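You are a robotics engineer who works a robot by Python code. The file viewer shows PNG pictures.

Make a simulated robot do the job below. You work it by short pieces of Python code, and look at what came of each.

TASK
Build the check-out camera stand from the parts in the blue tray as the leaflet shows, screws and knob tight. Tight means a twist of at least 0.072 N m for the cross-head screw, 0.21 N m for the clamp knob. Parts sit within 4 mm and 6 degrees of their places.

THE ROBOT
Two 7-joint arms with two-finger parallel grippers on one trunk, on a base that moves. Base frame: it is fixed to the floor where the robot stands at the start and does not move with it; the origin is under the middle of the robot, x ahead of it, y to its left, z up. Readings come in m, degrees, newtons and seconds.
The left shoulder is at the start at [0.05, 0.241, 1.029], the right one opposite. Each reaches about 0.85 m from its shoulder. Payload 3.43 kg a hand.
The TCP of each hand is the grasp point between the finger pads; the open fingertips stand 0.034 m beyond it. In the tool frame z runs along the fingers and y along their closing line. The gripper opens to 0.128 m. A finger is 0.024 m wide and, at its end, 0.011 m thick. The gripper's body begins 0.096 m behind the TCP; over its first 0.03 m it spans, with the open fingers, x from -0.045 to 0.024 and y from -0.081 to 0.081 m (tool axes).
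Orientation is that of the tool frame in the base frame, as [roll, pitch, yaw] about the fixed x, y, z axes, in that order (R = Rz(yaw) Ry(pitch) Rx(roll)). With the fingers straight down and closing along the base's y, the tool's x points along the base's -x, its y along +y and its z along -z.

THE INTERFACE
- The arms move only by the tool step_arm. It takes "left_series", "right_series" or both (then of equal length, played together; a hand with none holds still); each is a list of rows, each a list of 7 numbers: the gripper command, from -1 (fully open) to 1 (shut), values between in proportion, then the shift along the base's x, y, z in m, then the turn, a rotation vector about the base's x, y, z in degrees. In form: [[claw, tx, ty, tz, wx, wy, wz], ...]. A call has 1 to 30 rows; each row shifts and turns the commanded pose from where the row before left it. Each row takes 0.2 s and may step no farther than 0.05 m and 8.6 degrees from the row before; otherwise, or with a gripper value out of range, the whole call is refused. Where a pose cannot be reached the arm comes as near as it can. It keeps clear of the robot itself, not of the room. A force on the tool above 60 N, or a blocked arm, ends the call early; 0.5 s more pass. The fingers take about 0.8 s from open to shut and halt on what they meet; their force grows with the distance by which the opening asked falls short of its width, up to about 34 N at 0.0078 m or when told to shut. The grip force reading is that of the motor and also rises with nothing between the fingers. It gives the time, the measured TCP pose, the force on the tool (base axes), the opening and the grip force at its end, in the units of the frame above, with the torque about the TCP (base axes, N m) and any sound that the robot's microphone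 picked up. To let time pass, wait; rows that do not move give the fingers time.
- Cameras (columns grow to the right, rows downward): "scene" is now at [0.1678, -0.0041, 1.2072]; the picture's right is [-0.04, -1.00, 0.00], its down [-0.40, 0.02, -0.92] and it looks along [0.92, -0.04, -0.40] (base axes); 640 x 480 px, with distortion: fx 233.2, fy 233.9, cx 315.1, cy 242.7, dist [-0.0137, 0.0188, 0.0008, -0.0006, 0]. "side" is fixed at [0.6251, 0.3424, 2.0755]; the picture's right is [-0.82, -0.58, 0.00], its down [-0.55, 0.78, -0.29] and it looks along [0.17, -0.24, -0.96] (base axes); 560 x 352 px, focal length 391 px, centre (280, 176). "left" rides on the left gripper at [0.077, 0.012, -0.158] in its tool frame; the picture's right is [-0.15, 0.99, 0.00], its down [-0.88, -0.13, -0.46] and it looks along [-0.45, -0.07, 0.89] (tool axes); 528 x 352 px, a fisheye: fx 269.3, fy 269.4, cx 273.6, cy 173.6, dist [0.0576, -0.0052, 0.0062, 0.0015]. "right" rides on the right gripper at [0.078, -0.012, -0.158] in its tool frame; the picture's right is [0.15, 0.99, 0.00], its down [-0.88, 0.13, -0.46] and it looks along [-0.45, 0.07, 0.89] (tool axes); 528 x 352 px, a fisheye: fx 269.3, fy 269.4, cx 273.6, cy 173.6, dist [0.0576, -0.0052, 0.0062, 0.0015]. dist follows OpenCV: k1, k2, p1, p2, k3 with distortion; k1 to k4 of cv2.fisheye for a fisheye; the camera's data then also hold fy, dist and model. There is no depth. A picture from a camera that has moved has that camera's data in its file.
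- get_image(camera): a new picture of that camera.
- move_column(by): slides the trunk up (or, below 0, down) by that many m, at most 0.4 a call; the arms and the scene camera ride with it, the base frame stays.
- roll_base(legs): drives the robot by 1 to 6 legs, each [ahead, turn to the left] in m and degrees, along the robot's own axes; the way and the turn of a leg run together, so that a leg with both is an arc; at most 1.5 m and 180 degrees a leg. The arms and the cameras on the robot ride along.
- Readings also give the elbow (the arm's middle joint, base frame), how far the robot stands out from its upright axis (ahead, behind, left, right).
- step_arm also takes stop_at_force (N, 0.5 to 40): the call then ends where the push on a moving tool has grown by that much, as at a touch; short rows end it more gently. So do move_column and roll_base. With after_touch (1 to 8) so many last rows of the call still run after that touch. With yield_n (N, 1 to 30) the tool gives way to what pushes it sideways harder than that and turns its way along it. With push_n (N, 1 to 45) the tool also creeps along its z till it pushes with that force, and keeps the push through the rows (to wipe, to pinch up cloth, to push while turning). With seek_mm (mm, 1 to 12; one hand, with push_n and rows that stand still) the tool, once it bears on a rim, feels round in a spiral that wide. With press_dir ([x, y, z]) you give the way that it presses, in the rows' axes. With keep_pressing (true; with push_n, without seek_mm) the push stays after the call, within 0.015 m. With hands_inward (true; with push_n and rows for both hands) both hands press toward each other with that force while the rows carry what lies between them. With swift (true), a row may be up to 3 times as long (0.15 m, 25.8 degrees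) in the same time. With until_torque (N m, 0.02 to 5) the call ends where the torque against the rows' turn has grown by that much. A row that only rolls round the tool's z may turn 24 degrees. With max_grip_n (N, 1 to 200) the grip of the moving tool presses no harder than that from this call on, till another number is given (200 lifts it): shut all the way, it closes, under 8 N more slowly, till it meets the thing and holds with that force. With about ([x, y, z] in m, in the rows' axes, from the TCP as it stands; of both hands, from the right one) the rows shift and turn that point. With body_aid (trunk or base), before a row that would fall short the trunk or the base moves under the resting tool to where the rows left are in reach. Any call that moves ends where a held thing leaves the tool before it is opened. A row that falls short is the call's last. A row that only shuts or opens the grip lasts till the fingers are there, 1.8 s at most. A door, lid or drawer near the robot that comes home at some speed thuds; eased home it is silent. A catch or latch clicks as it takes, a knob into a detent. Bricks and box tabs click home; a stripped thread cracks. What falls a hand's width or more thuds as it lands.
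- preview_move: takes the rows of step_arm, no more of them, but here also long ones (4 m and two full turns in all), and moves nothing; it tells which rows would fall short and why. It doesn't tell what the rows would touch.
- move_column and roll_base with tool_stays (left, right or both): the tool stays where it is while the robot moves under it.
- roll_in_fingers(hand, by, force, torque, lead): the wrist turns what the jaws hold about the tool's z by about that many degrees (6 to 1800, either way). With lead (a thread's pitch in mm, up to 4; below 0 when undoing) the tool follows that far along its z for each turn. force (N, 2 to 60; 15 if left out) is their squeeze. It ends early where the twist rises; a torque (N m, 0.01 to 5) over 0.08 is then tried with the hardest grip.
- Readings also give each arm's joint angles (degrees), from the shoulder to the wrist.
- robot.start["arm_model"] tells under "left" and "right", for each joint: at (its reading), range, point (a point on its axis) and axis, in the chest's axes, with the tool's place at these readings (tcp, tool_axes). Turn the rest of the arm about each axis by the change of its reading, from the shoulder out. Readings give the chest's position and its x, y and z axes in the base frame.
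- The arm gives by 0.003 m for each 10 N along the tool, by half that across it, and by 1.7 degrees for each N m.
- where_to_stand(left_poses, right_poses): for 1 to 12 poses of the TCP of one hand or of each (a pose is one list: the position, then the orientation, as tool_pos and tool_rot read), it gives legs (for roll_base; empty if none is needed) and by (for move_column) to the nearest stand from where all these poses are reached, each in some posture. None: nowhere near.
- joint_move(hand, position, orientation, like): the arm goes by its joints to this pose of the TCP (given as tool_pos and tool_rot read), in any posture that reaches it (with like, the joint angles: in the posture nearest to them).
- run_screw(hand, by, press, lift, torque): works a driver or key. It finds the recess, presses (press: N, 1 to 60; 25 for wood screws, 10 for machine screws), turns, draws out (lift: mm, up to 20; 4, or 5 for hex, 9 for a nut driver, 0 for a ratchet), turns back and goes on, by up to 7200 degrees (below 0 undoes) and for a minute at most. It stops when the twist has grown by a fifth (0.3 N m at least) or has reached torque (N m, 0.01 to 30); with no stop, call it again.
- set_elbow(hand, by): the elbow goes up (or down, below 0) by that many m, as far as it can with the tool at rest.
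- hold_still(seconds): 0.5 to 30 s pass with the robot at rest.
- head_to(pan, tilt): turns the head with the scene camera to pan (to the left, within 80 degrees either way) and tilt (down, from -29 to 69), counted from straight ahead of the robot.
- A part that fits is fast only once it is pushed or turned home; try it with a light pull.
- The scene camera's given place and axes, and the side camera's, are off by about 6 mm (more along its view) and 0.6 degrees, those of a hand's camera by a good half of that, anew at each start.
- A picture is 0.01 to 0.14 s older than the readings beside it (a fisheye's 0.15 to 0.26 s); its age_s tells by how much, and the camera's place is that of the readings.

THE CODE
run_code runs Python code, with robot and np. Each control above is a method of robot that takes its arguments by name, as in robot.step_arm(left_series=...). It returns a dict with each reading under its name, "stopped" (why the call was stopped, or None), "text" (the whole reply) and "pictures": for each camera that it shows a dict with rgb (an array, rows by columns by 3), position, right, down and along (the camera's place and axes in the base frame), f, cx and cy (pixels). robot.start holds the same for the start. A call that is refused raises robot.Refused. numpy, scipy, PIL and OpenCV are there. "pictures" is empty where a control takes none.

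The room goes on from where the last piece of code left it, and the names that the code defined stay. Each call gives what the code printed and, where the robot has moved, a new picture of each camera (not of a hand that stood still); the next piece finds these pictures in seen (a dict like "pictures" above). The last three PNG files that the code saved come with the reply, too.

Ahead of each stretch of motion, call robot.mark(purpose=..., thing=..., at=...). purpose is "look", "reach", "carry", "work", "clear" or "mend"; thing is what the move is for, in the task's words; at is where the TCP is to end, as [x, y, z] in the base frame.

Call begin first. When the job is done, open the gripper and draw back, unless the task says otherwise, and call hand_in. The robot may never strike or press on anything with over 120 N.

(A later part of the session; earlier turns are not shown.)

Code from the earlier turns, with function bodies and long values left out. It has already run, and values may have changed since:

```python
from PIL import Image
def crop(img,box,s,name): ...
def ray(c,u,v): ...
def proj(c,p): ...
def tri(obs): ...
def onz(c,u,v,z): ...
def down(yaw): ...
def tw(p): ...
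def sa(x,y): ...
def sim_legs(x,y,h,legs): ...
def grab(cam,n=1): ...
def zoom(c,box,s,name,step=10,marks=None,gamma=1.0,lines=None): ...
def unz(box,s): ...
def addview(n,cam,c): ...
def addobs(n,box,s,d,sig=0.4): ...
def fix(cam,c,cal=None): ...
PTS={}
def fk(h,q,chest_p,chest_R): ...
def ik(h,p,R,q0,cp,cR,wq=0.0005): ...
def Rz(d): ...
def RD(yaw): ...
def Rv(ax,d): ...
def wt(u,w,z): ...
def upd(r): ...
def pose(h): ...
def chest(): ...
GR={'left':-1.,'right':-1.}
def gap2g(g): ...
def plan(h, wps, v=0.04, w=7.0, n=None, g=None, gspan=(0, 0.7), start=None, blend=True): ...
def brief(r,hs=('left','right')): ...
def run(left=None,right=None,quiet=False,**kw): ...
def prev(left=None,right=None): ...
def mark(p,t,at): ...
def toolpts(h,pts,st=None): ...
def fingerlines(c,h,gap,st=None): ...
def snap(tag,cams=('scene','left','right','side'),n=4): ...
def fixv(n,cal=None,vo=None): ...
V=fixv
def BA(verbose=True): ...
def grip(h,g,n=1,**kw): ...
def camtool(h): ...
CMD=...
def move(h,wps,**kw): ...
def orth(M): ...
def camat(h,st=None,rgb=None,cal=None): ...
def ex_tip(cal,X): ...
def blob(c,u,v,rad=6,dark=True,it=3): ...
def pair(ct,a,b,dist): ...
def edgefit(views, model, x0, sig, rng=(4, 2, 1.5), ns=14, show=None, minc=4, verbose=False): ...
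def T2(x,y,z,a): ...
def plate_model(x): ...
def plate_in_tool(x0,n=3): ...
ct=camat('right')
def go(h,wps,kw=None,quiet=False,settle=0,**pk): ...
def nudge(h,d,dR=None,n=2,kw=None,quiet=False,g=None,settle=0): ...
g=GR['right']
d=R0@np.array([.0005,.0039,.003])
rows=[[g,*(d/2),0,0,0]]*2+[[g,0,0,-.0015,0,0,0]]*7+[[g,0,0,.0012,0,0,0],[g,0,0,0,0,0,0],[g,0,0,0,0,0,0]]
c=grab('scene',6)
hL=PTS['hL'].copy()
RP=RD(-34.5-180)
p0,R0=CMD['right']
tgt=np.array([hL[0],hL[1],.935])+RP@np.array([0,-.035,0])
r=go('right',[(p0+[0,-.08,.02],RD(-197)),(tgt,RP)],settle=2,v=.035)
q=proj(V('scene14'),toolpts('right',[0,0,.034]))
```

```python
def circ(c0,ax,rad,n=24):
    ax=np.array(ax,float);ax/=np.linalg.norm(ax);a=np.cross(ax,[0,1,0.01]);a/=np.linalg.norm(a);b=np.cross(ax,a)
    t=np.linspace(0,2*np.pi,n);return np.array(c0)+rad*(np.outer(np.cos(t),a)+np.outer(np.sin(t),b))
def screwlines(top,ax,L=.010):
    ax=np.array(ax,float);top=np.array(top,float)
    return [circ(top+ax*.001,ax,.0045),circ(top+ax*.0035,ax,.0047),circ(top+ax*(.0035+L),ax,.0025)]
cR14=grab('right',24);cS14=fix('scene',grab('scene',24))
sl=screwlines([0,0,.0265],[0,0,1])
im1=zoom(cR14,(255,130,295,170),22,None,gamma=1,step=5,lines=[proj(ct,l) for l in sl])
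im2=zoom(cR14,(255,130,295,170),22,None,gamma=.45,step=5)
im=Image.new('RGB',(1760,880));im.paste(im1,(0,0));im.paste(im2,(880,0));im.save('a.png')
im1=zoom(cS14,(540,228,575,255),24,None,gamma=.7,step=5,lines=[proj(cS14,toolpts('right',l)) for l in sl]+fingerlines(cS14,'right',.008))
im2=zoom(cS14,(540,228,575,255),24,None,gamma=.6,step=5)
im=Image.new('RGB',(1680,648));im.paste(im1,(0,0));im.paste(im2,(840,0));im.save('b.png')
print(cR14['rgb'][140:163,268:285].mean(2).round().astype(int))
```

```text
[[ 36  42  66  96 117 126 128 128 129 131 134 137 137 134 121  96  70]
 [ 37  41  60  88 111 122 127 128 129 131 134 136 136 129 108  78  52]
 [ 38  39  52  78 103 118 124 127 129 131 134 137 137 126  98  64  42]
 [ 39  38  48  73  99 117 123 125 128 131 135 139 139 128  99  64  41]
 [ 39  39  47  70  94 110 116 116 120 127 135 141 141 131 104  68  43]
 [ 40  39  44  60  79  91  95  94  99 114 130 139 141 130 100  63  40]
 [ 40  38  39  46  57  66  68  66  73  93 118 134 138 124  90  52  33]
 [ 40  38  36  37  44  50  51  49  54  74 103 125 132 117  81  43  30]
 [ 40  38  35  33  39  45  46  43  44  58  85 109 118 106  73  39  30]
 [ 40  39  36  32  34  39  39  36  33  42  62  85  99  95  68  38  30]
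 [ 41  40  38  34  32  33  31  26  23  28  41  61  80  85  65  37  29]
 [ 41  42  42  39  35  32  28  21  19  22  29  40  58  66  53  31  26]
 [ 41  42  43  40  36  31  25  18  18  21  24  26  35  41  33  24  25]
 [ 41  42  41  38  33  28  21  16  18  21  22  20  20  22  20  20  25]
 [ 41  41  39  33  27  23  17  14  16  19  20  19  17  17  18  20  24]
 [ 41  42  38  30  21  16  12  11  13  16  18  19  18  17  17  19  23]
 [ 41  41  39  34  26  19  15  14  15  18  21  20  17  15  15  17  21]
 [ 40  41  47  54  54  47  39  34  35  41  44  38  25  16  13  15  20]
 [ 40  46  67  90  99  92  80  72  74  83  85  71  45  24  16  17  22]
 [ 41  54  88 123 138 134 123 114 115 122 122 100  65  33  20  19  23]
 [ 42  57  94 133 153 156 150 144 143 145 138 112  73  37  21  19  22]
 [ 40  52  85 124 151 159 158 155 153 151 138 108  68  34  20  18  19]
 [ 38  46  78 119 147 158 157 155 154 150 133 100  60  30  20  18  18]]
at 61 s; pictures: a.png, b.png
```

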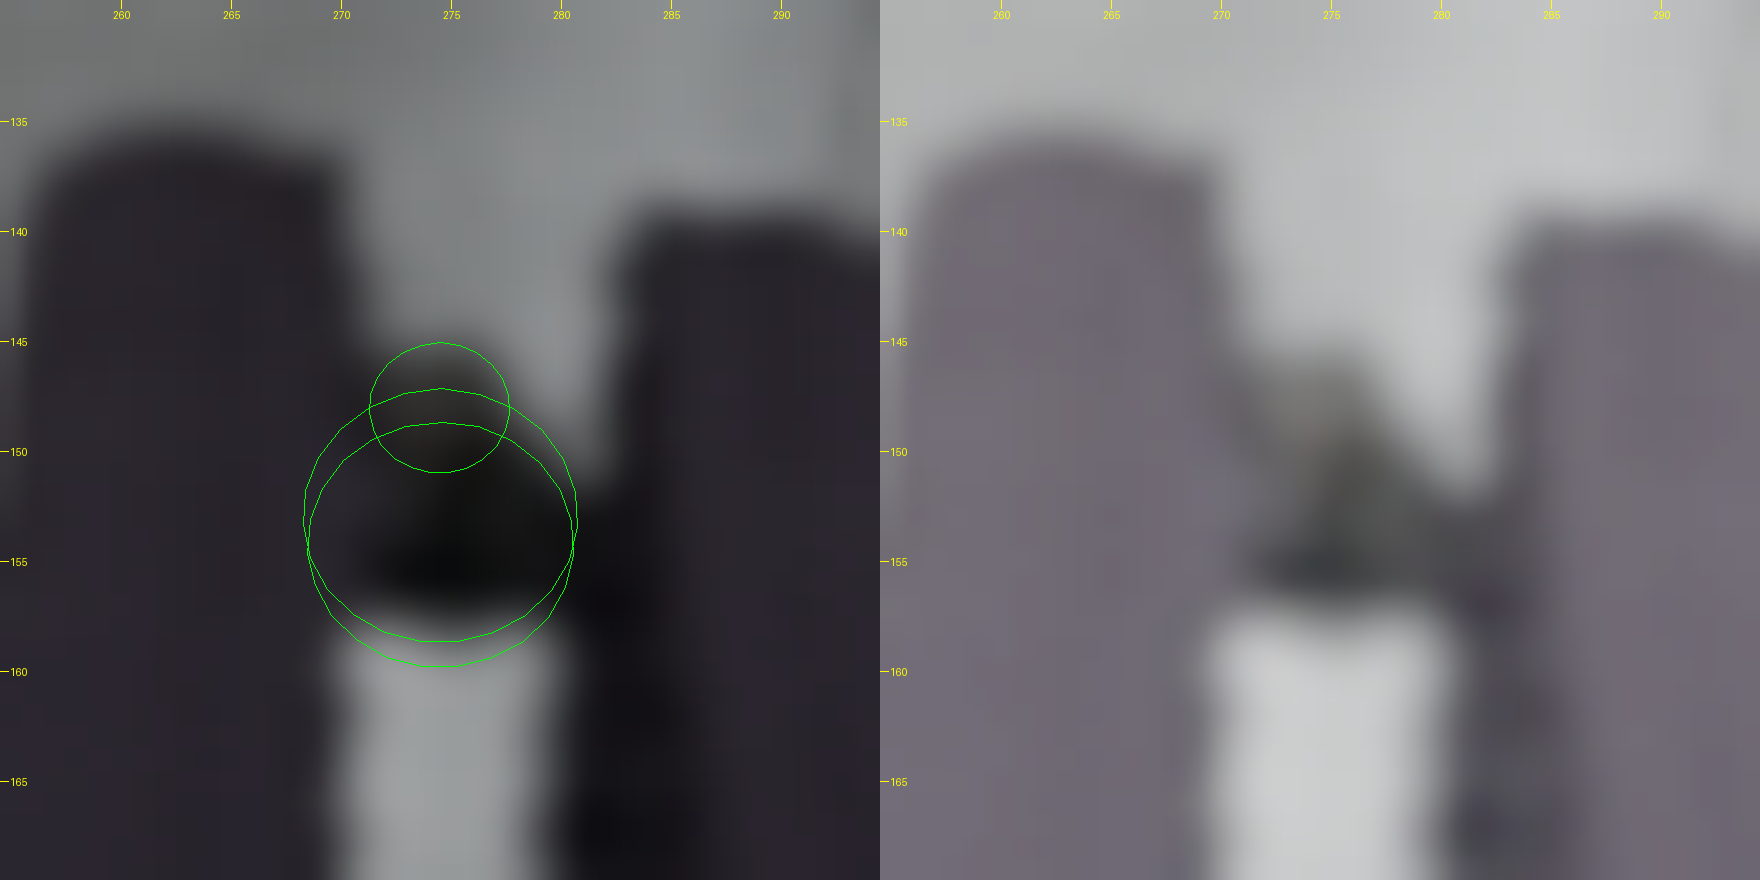

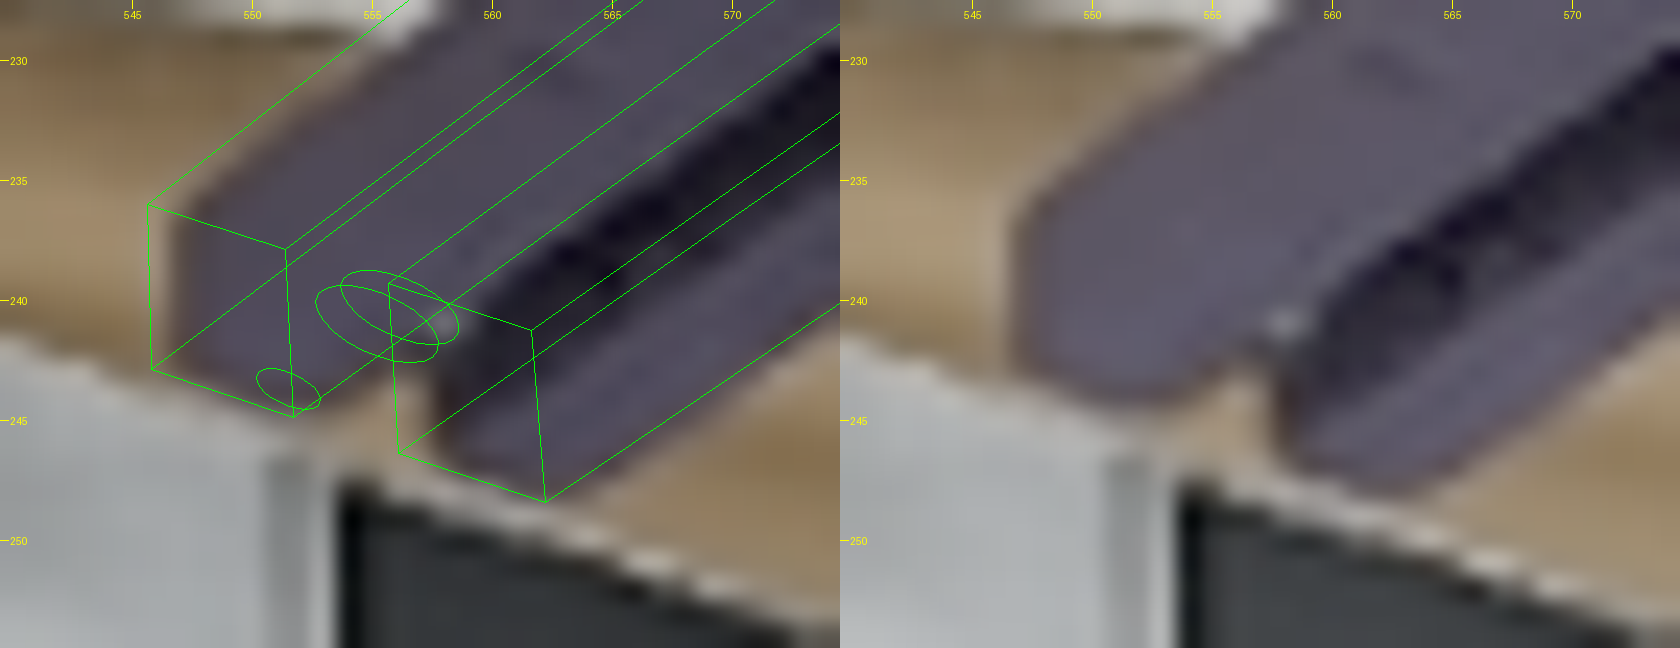

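```python
def pm2(x):
    T=T2(*x[:4]);w=.13;b=.028
    return [(T(b,-w,0),T(b,-.06,0)),(T(b,.06,0),T(b,w,0)),(T(b,-w,0),T(b-.11,-w,0)),(T(b,w,0),T(b-.11,w,0))]
def plate_in_tool(x0,n=4,c=None,show=None):
    c=c or grab('right',n);ct=camat('right',rgb=c['rgb'])
    return edgefit([ct],pm2,x0,[.004,.004,.004,1],rng=(6,3,1.5),show=show),c
x,c=plate_in_tool([0,.073,.067,0],c=cR14);print(x)
T=T2(*x[:4]);print(T(0,-.038,-.0045),T(0,.038,-.0045))
zoom(c,(285,110,420,195),11,'a.png',gamma=.5,step=5,marks=proj(ct,[T(0,-.038,-.0045),T(0,.038,-.0045)]))
```

```text
[-0.0005  0.0711  0.065   0.1023]
[-0.0004  0.0331  0.0605] [-0.0006  0.1091  0.0605]
at 61 s; pictures: a.png
```

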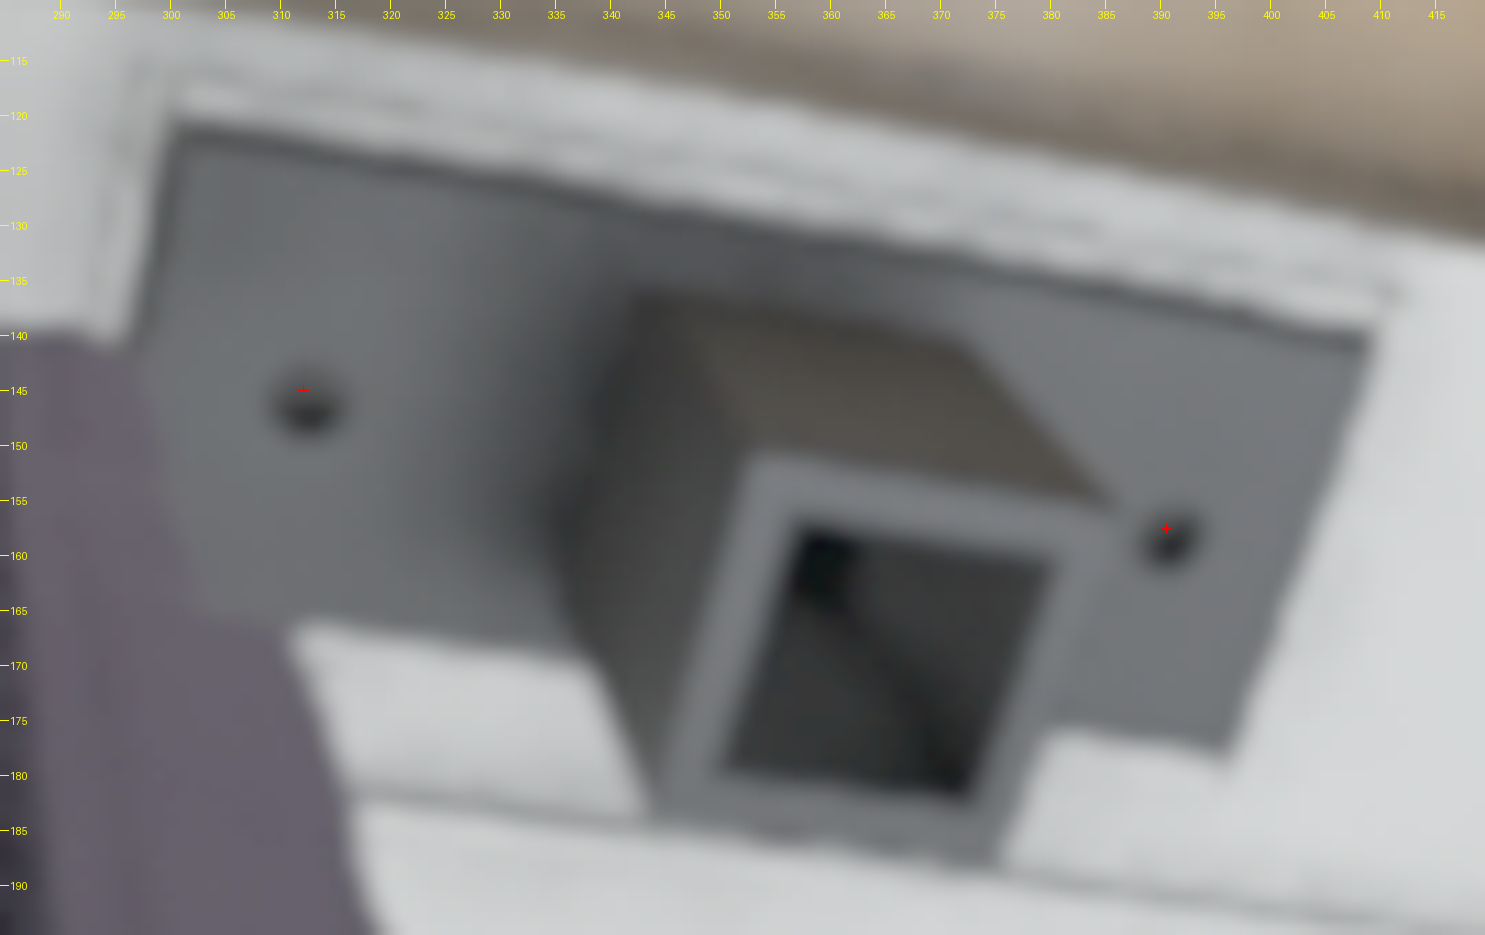

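```python
HOLE={'L':(-.0006,-.0378,-.0045),'R':(-.0006,.0382,-.0045)}
TIP=np.array([0,-.0001,.040])
R0=CMD['right'][1];e=T(*HOLE['L'])-TIP
p0=CMD['right'][0]
r=go('right',[(p0+R0@np.array([e[0],e[1]*.9,.009]),R0),(p0+R0@np.array([e[0],e[1],e[2]-.0035]),R0)],v=.012,settle=3)
x,c=plate_in_tool([0,.038,.048,0]);print(x);T=T2(*x);print(T(*HOLE['L'])-TIP)
zoom(c,(240,110,400,195),9,'a.png',gamma=.5,step=5,marks=proj(ct,[T(*HOLE['L']),T(*HOLE['R'])]))
```

```text
t 62.9
right: p [0.8584, -0.3629, 0.9181] tw [ 0.922  -0.1358  0.9181] rot [-180.0, 0.4, -34.5] F [-1.0, 0.8, 0.4] T [0.0, 0.01, 0.02] gap 0.0079 gf 24.4
   q [97.6, 79.4, -105.9, 69.9, -85.6, 82.8, 26.1] elbow [0.5661, -0.2998, 1.1873]
right joints allow a turn about the tool's z of: [140.0, -190.0]
stops so far: 1
[0.0007 0.0371 0.0488 0.0564]
[ 0.0001 -0.0006  0.0043]
at 63 s; pictures: scene, right, side, a.png
```

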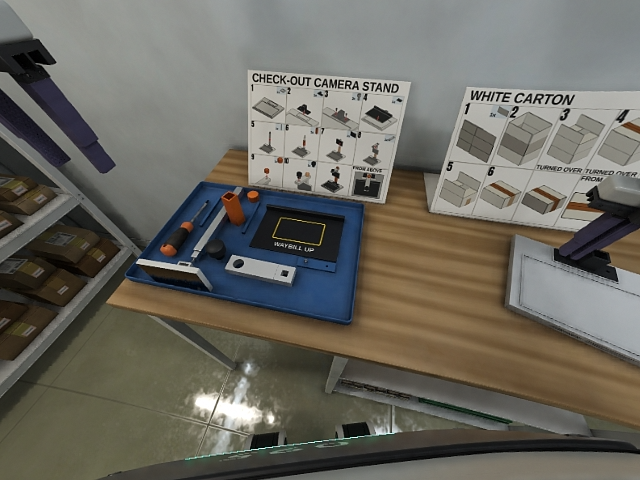

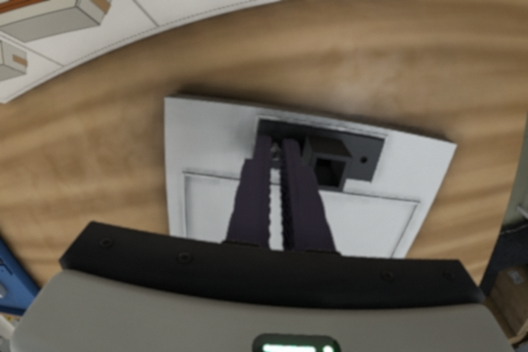

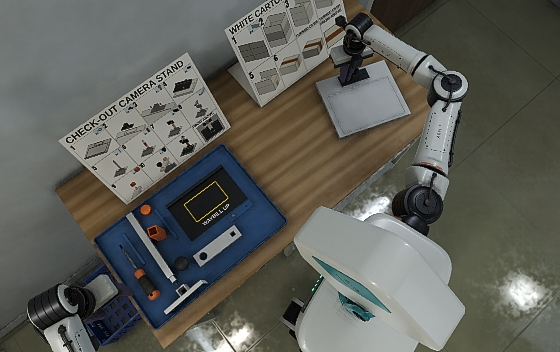

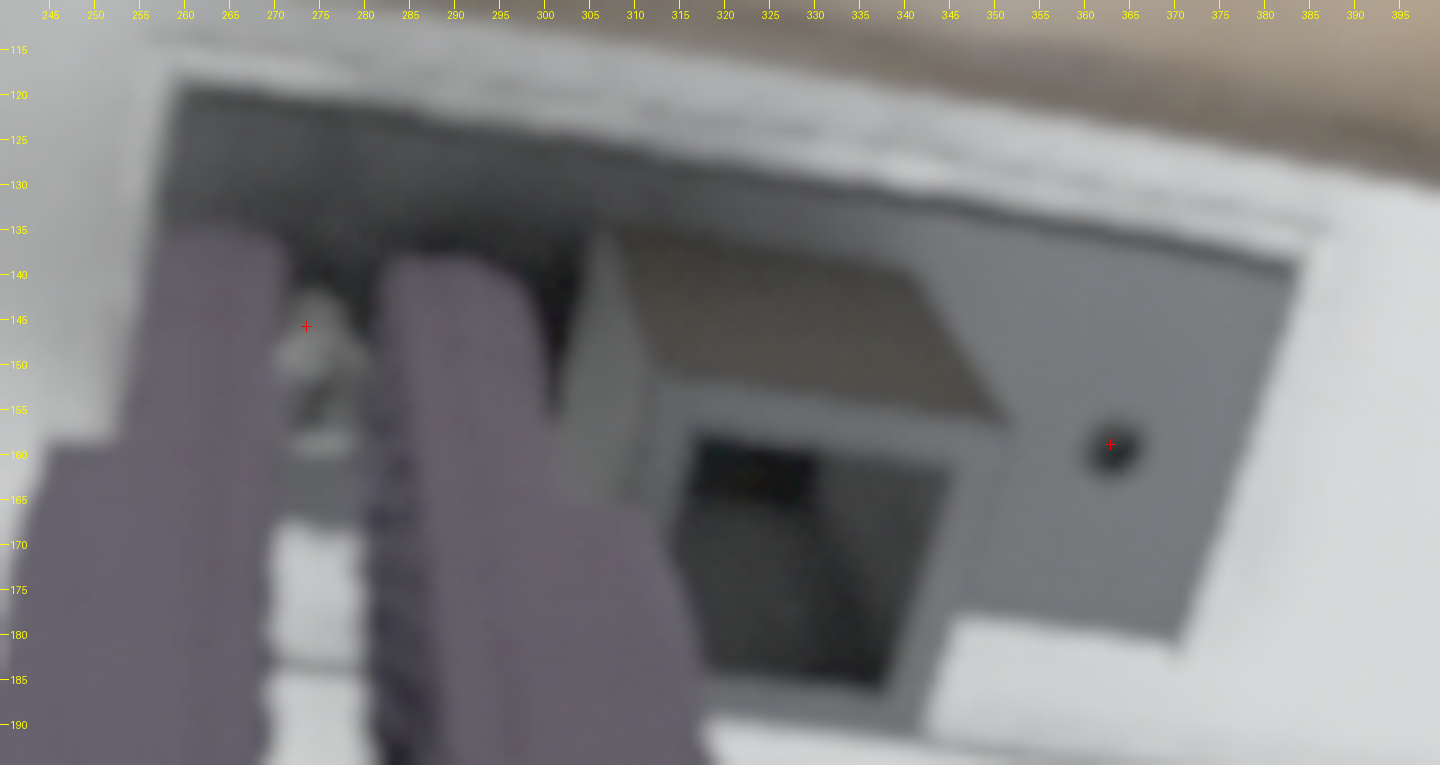

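```python
R0=CMD['right'][1];g=GR['right']
mark('work','first cross-head screw into its hole',[.8586,-.3626,.909])
d=R0@np.array([0,-.0003,0])
rows=[[g,d[0],d[1],-.001,0,0,0]]+[[g,0,0,-.001,0,0,0]]*10
r=run(right=[[float(v) for v in q] for q in rows],stop_at_force=2.5)
p0=CMD['right'][0]+d;p0[2]=r['right_tool_pos'][2];CMD['right']=(p0,R0)
x,c=plate_in_tool([0,.038,.042,0]);print(x);T=T2(*x);print(T(*HOLE['L'])-TIP)
zoom(c,(240,110,400,195),9,'a.png',gamma=.5,step=5,marks=proj(ct,[T(*HOLE['L']),T(*HOLE['R'])]))
```

```text
t 64.8
right: p [0.8594, -0.3629, 0.9139] tw [ 0.923  -0.1356  0.9139] rot [-180.0, 0.4, -34.5] F [0.1, 0.5, -0.5] T [0.02, 0.0, -0.02] gap 0.0079 gf 24.8
   q [97.1, 79.1, -105.9, 69.4, -85.4, 82.3, 25.9] elbow [0.5685, -0.3009, 1.19]
right joints allow a turn about the tool's z of: [140.0, -190.0]
stops so far: 1
stopped in row 7 (right hand): the force on the tool changed by as much as was asked; the commanded pose now lies on the row's line, as far along as the tool got
[-0.0006  0.0378  0.0458  0.056 ]
[-0.0012  0.0001  0.0013]
at 65 s; pictures: scene, right, side, a.png
```

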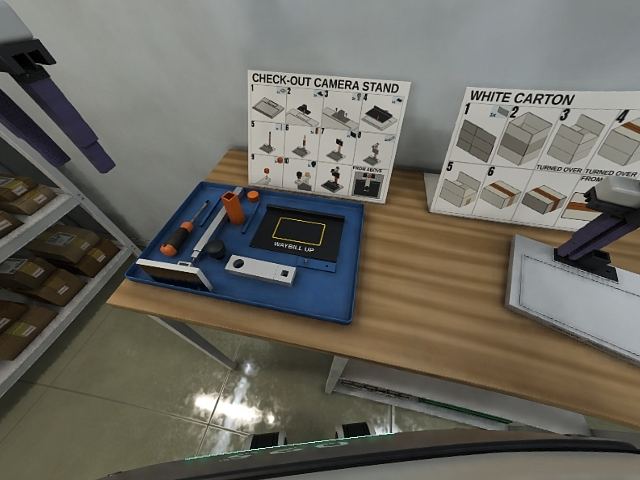

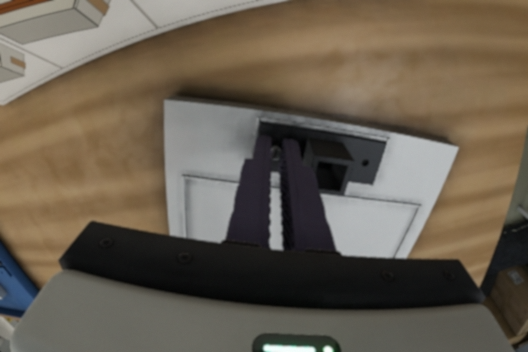

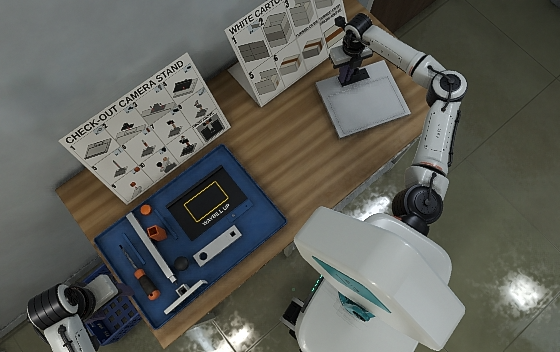

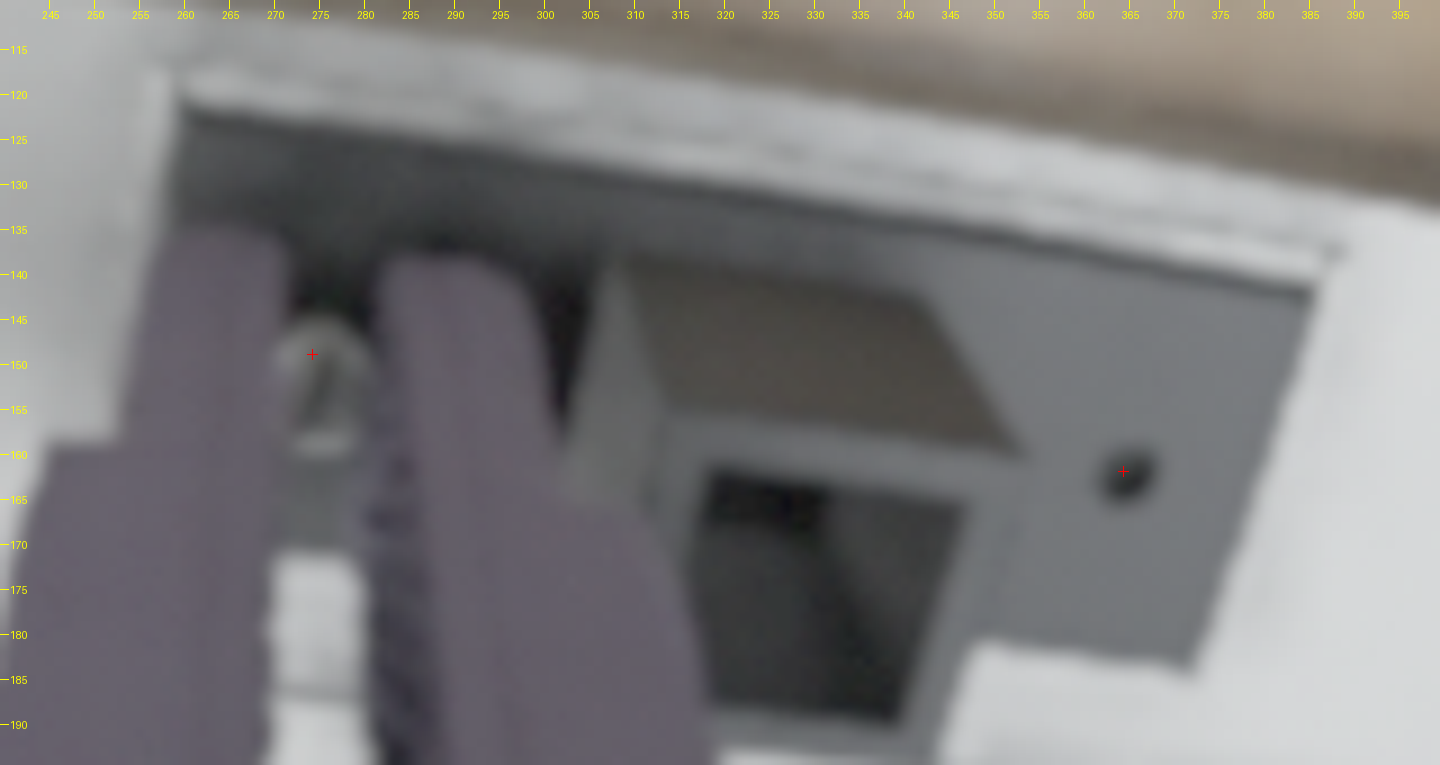

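```python
R0=CMD['right'][1];g=GR['right']
d=R0@np.array([-.0012,0.0002,0])
rows=[[g,d[0],d[1],0.0003,0,0,0],[g,0,0,0,0,0,0]]+[[g,0,0,-.001,0,0,0]]*8
r=run(right=[[float(v) for v in q] for q in rows],stop_at_force=3)
p0=CMD['right'][0]+d;p0[2]=r['right_tool_pos'][2];CMD['right']=(p0,R0)
x,c=plate_in_tool([0,.038,.042,0]);print(x);T=T2(*x);print(T(*HOLE['L'])-TIP)
zoom(c,(240,110,400,195),9,'a.png',gamma=.5,step=5,marks=proj(ct,[T(*HOLE['L']),T(*HOLE['R'])]))
```

```text
t 67.2
right: p [0.859, -0.3613, 0.9068] tw [ 0.9222 -0.1341  0.9068] rot [-179.8, 0.5, -34.3] F [0.7, 2.9, 0.9] T [0.09, 0.0, 0.0] gap 0.0079 gf 24.8
   q [96.3, 79.3, -106.0, 69.7, -85.1, 81.4, 26.0] elbow [0.572, -0.2997, 1.1872]
right joints allow a turn about the tool's z of: [140.0, -190.0]
stops so far: 1
stopped in row 9 (right hand): the force on the tool changed by as much as was asked; the commanded pose now lies on the row's line, as far along as the tool got
[0.0012 0.0386 0.0397 0.1678]
[ 0.0007  0.0009 -0.0048]
at 67 s; pictures: scene, right, side, a.png
```

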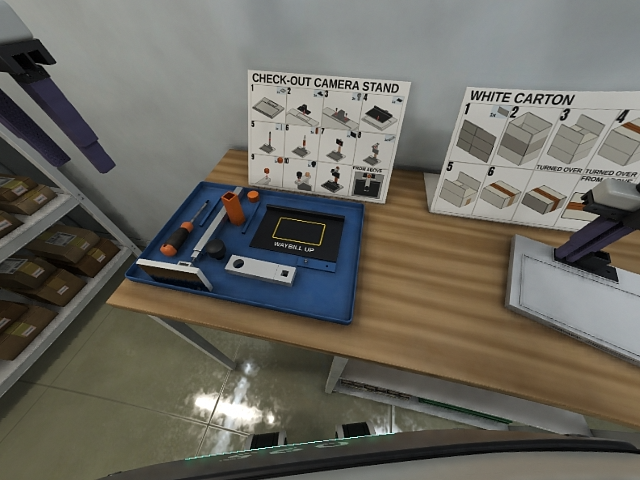

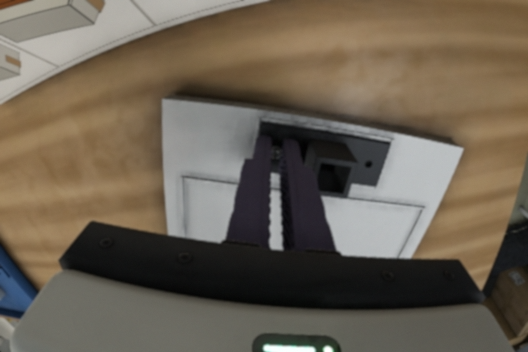

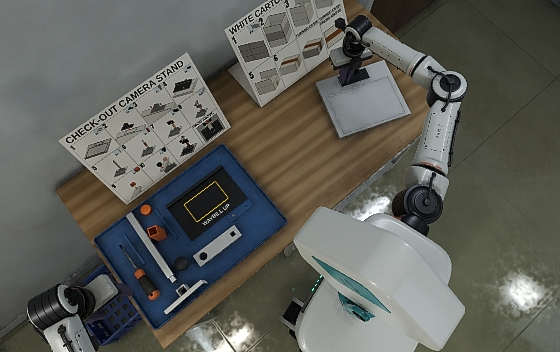

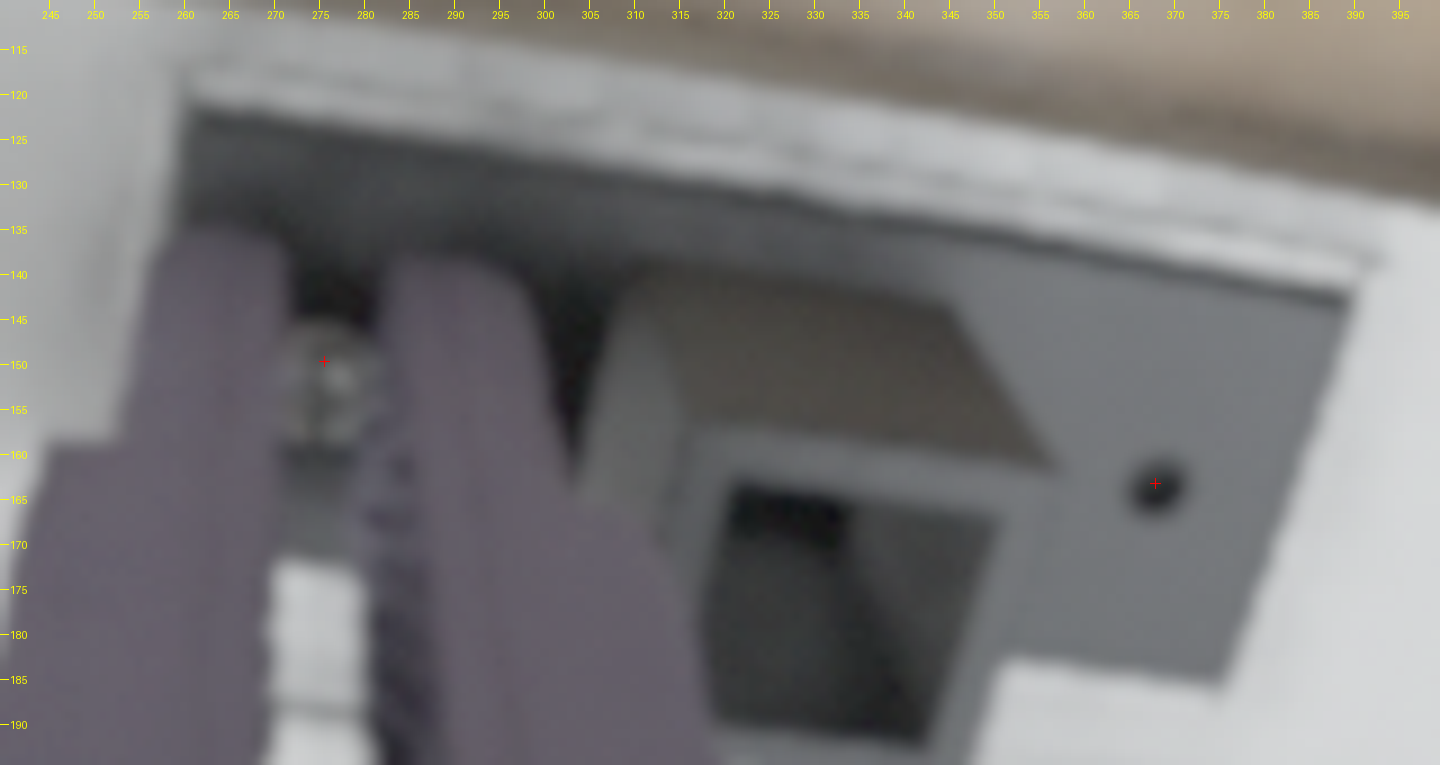

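```python
R0=CMD['right'][1]
d=R0@np.array([.0004,.0002,-.0015]);g=gap2g(.015)
r=run(right=[[g,0,0,0,0,0,0],[g,*map(float,d),0,0,0],[g,0,0,0,0,0,0],[g,0,0,0,0,0,0]])
CMD['right']=(CMD['right'][0]+d,R0)
x,c=plate_in_tool([0,.038,.042,0],n=8);print(x);T=T2(*x);print(T(*HOLE['L']))
zoom(c,(250,125,310,175),18,'a.png',gamma=.5,step=5,lines=[proj(ct,l) for l in screwlines(T(*HOLE['L'])-[0,0,.0087],[0,0,1])[:2]])
c=fix('scene',grab('scene',8))
zoom(c,(545,235,590,270),20,'b.png',gamma=.6,step=5)
```

```text
t 68.6
right: p [0.8578, -0.3634, 0.91] tw [ 0.9216 -0.1365  0.91  ] rot [179.8, 0.2, -34.5] F [0.2, 1.1, -0.3] T [0.01, 0.01, 0.04] gap 0.015 gf 0.1
   q [96.6, 79.3, -105.9, 70.0, -85.8, 81.8, 26.3] elbow [0.5657, -0.3014, 1.1883]
right joints allow a turn about the tool's z of: [140.0, -190.0]
stops so far: 1
[0.0004 0.0364 0.0426 0.0548]
[-0.0002 -0.0014  0.0381]
at 69 s; pictures: scene, right, side, a.png, b.png
```

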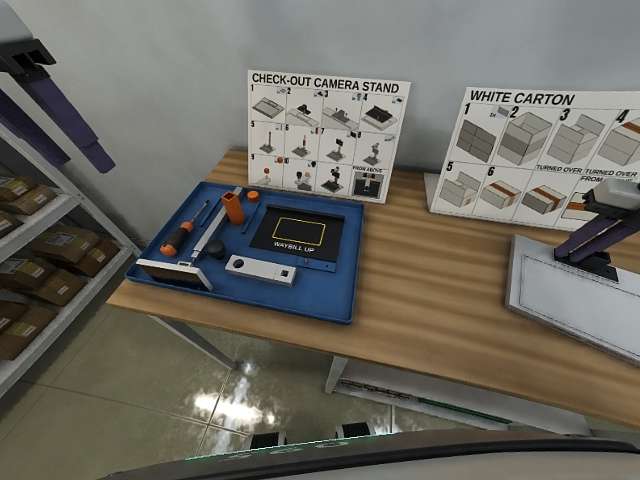

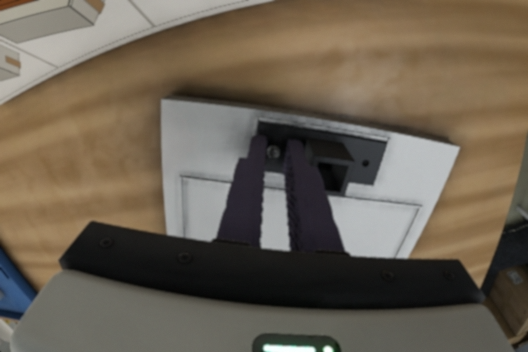

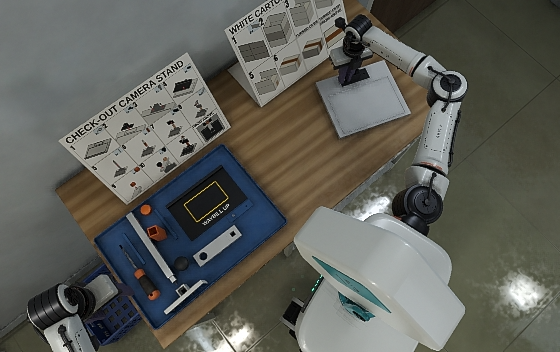

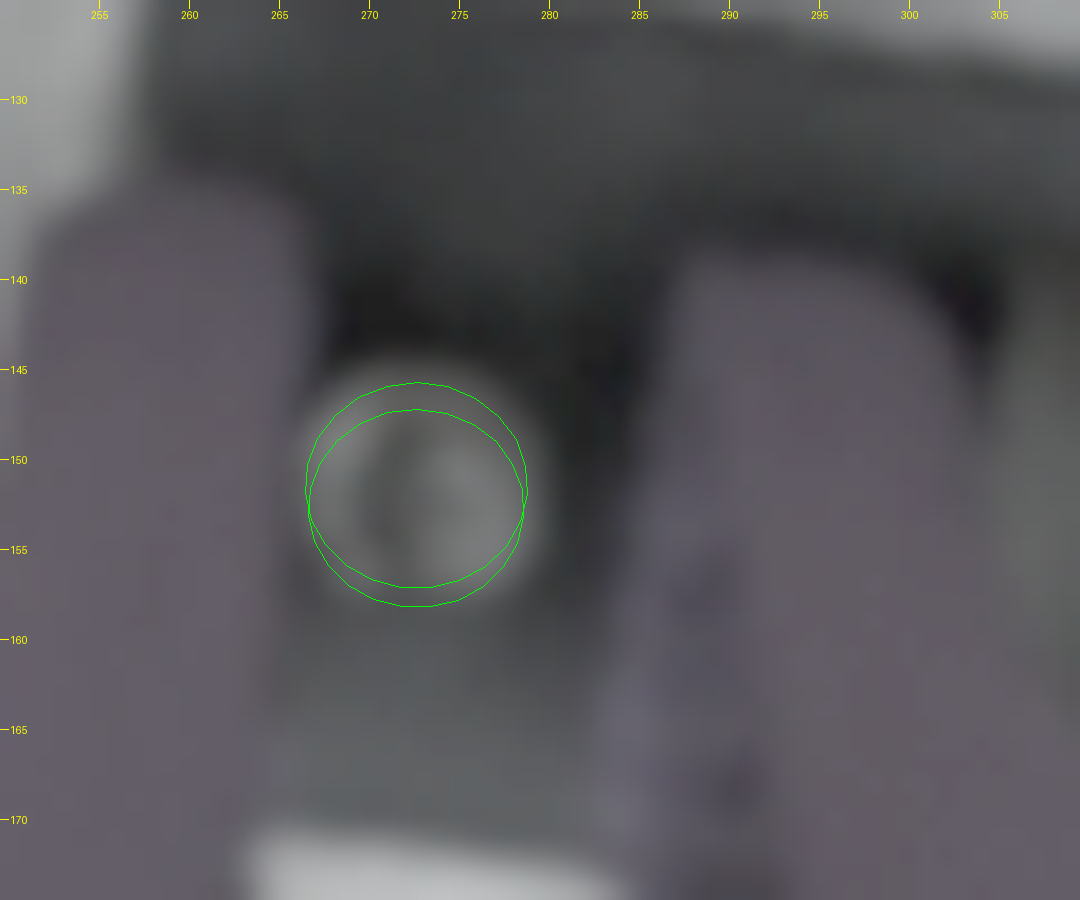

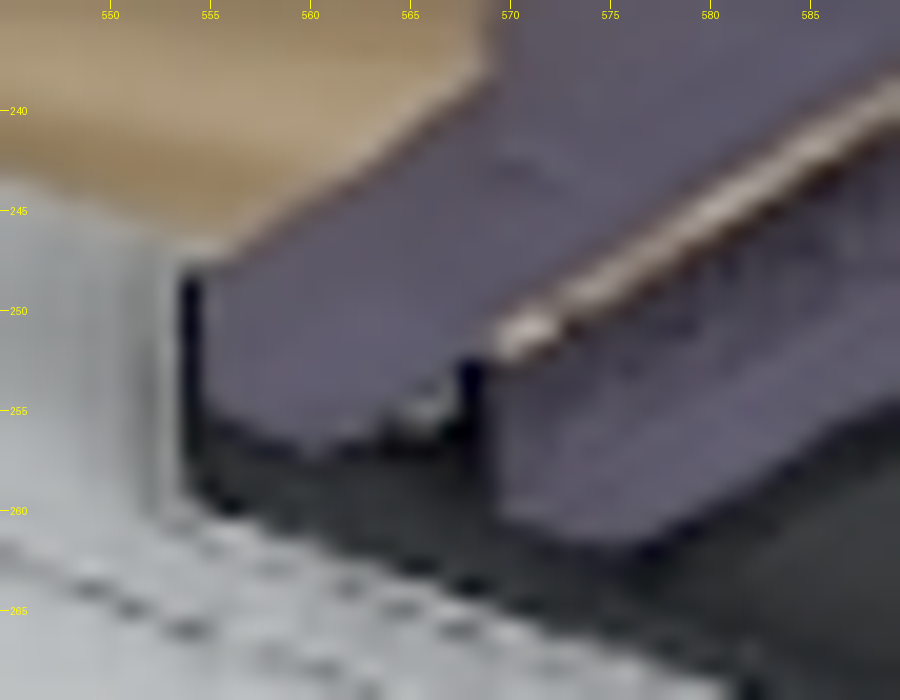

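```python
R0=CMD['right'][1]
r=nudge('right',R0@np.array([-.0001,-.0011,.001]),n=1,quiet=True,settle=1);print(r['right_tool_pos'])
mark('work','start the first cross-head screw by hand',[.8585,-.3625,.908])
r=upd(robot.roll_in_fingers(hand='right',by=540,force=12,torque=0.04,lead=0.8));brief(r,['right'])
```

```text
[0.8589, -0.3631, 0.908]
t 104.4
right: p [0.8594, -0.3618, 0.9059] tw [ 0.9227 -0.1345  0.9059] rot [-179.8, 0.0, -35.0] F [-0.1, 0.5, -1.1] T [0.01, -0.02, 0.01] gap 0.015 gf 0.0
   q [62.7, 78.7, -63.9, 69.9, -94.4, 87.5, 26.7] elbow [0.5642, -0.3006, 1.154]
stops so far: 1
fingers rolled: 540.0
strokes: 5
at 104 s; pictures: scene, right, side
```

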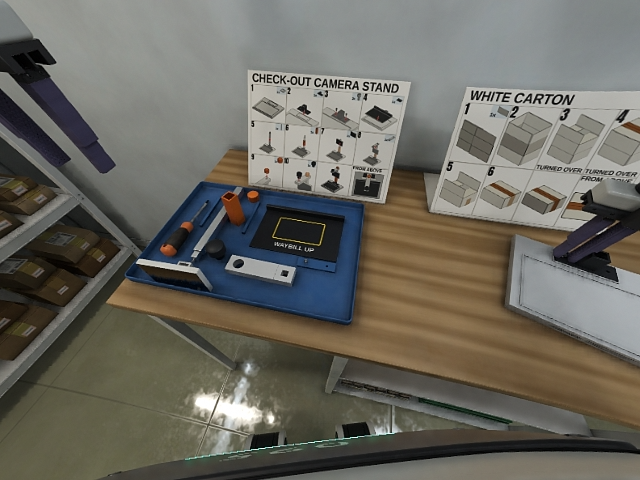

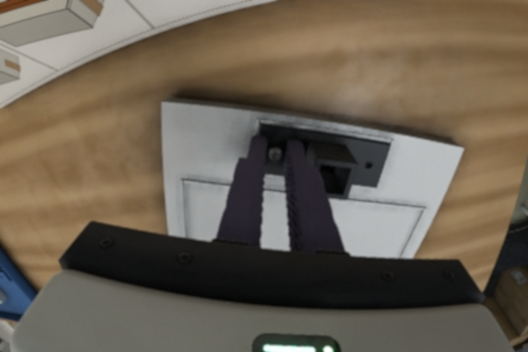

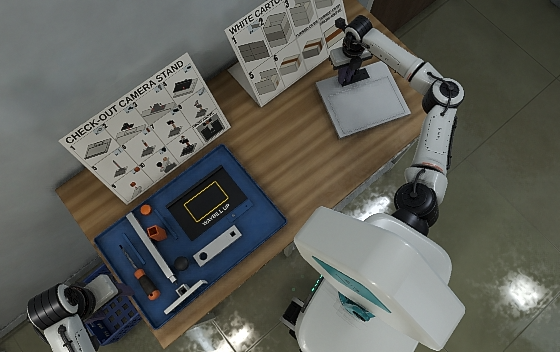

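```python
x,c=plate_in_tool([0,.038,.040,0],n=8);print(x);T=T2(*x);print(T(*HOLE['L']))
zoom(c,(250,125,310,175),14,'b.png',gamma=.5,step=5,lines=[proj(ct,l) for l in screwlines(T(*HOLE['L'])-[0,0,.0075],[0,0,1])[:2]])
CMD['right']=pose('right');GR['right']=gap2g(.015);p0,R0=CMD['right']
s=PTS['sL']+[.0002,.0002,0]
mark('reach','second cross-head screw',[s[0],s[1],.895])
r=go('right',[(p0+[0,0,.04],R0),(np.array([s[0],s[1]-.03,.945]),RD(-195.5)),(np.array([s[0],s[1],.93]),RD(-194.5)),(np.array([s[0],s[1],.9065]),RD(-194.5))],g=gap2g(.02),gspan=(.3,.6),settle=3)
c=grab('right',6);zoom(c,(230,115,350,180),11,'a.png',gamma=.6,step=5,marks=proj(ct,[[0,0,.038]]))
```

```text
[ 0.0004  0.0385  0.0386 -0.4057]
[-0.0005  0.0007  0.0341]
t 109.5
right: p [0.8842, 0.2334, 0.9066] tw [0.7973 0.4479 0.9066] rot [179.7, 0.0, -14.2] F [-0.4, 0.2, 0.2] T [0.01, 0.03, -0.02] gap 0.02 gf 0.1
   q [77.5, 13.8, -80.4, 88.1, -102.3, 96.3, 88.4] elbow [0.7858, -0.0504, 1.1144]
right joints allow a turn about the tool's z of: [90.0, -260.0]
stops so far: 1
at 110 s; pictures: scene, right, side, b.png, a.png
```

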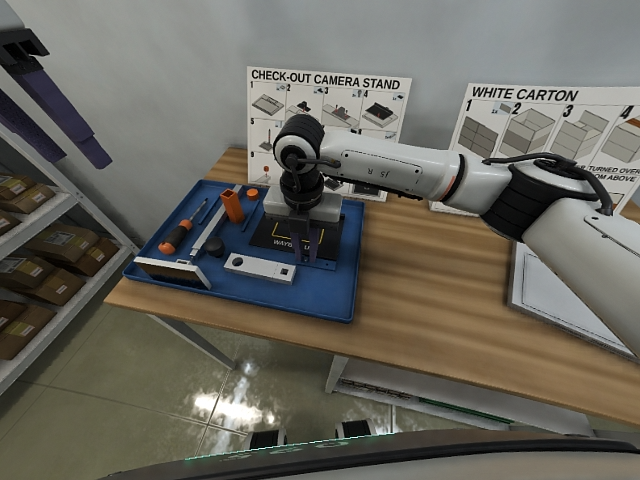

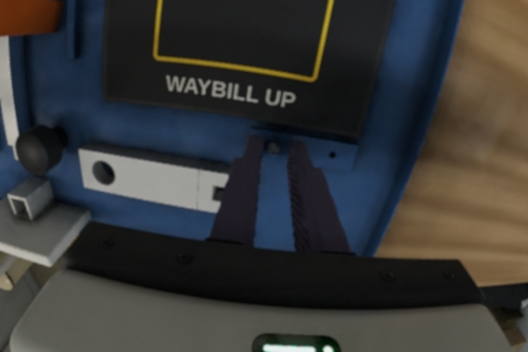

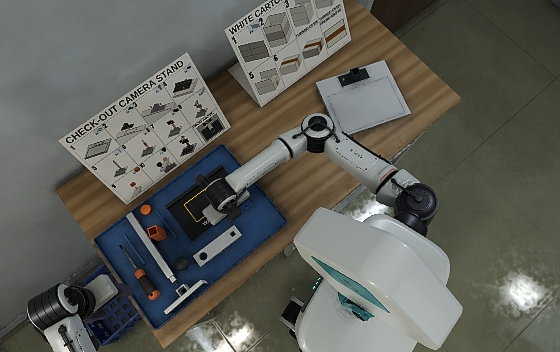

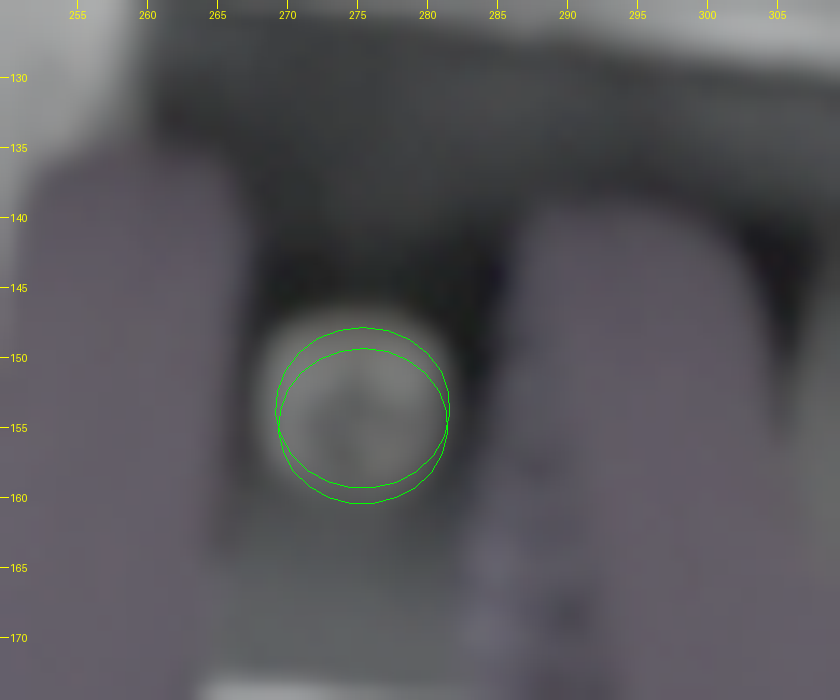

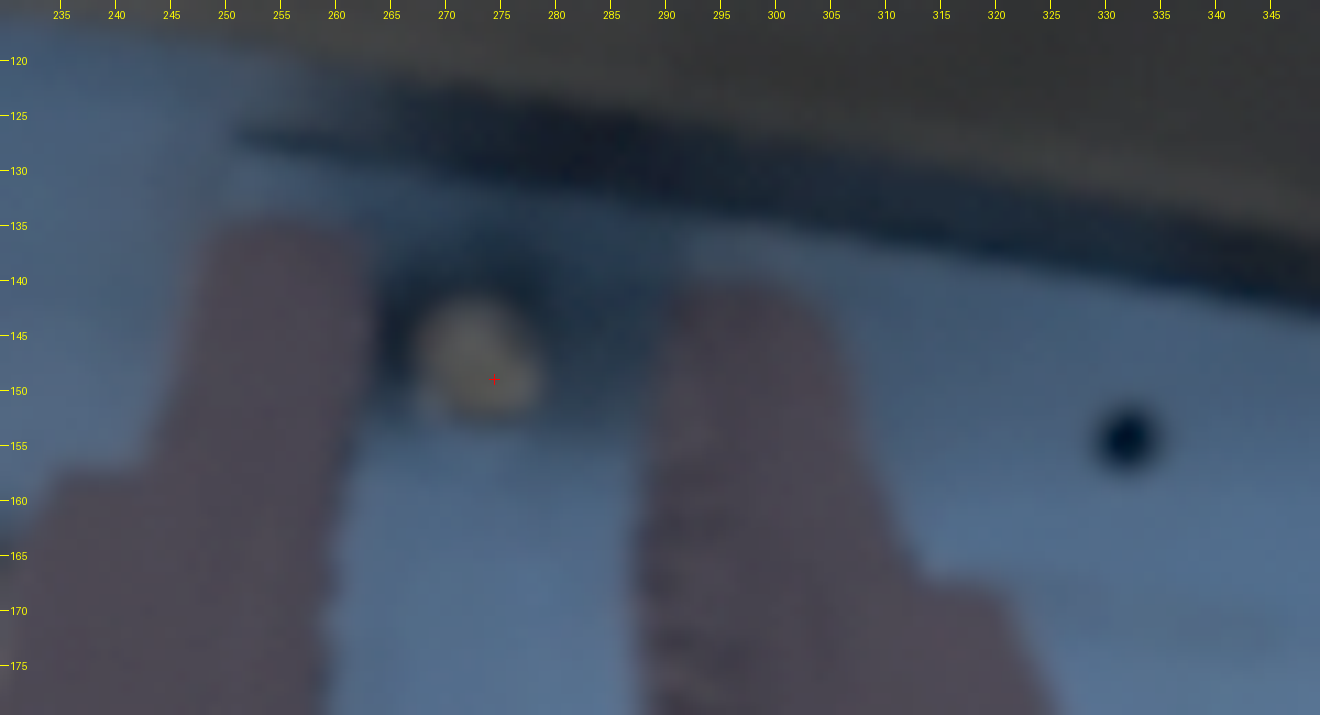

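```python
R0=CMD['right'][1]
r=nudge('right',R0@np.array([.0004,-.001,.0104]),n=3,settle=1,quiet=True);print(r['right_tool_pos'],r['right_wrist_force'])
c=grab('right',6);zoom(c,(240,120,320,180),12,'a.png',gamma=.6,step=5,marks=proj(ct,[[0,0,.028]]))
r=grip('right',1.0,max_grip_n=20,quiet=True);print(r['right_finger_gap'],r['right_grasp_force'],r['right_wrist_force'])
c=grab('right',6);zoom(c,(240,120,320,180),12,'b.png',gamma=.5,step=5,marks=proj(ct,[[0,0,.028]]))
```

```text
[0.8843, 0.2339, 0.8957] [-0.4, 0.1, -0.7]
0.0083 18.5 [0.6, 0.0, -0.1]
at 112 s; pictures: scene, right, side, a.png, b.png
```

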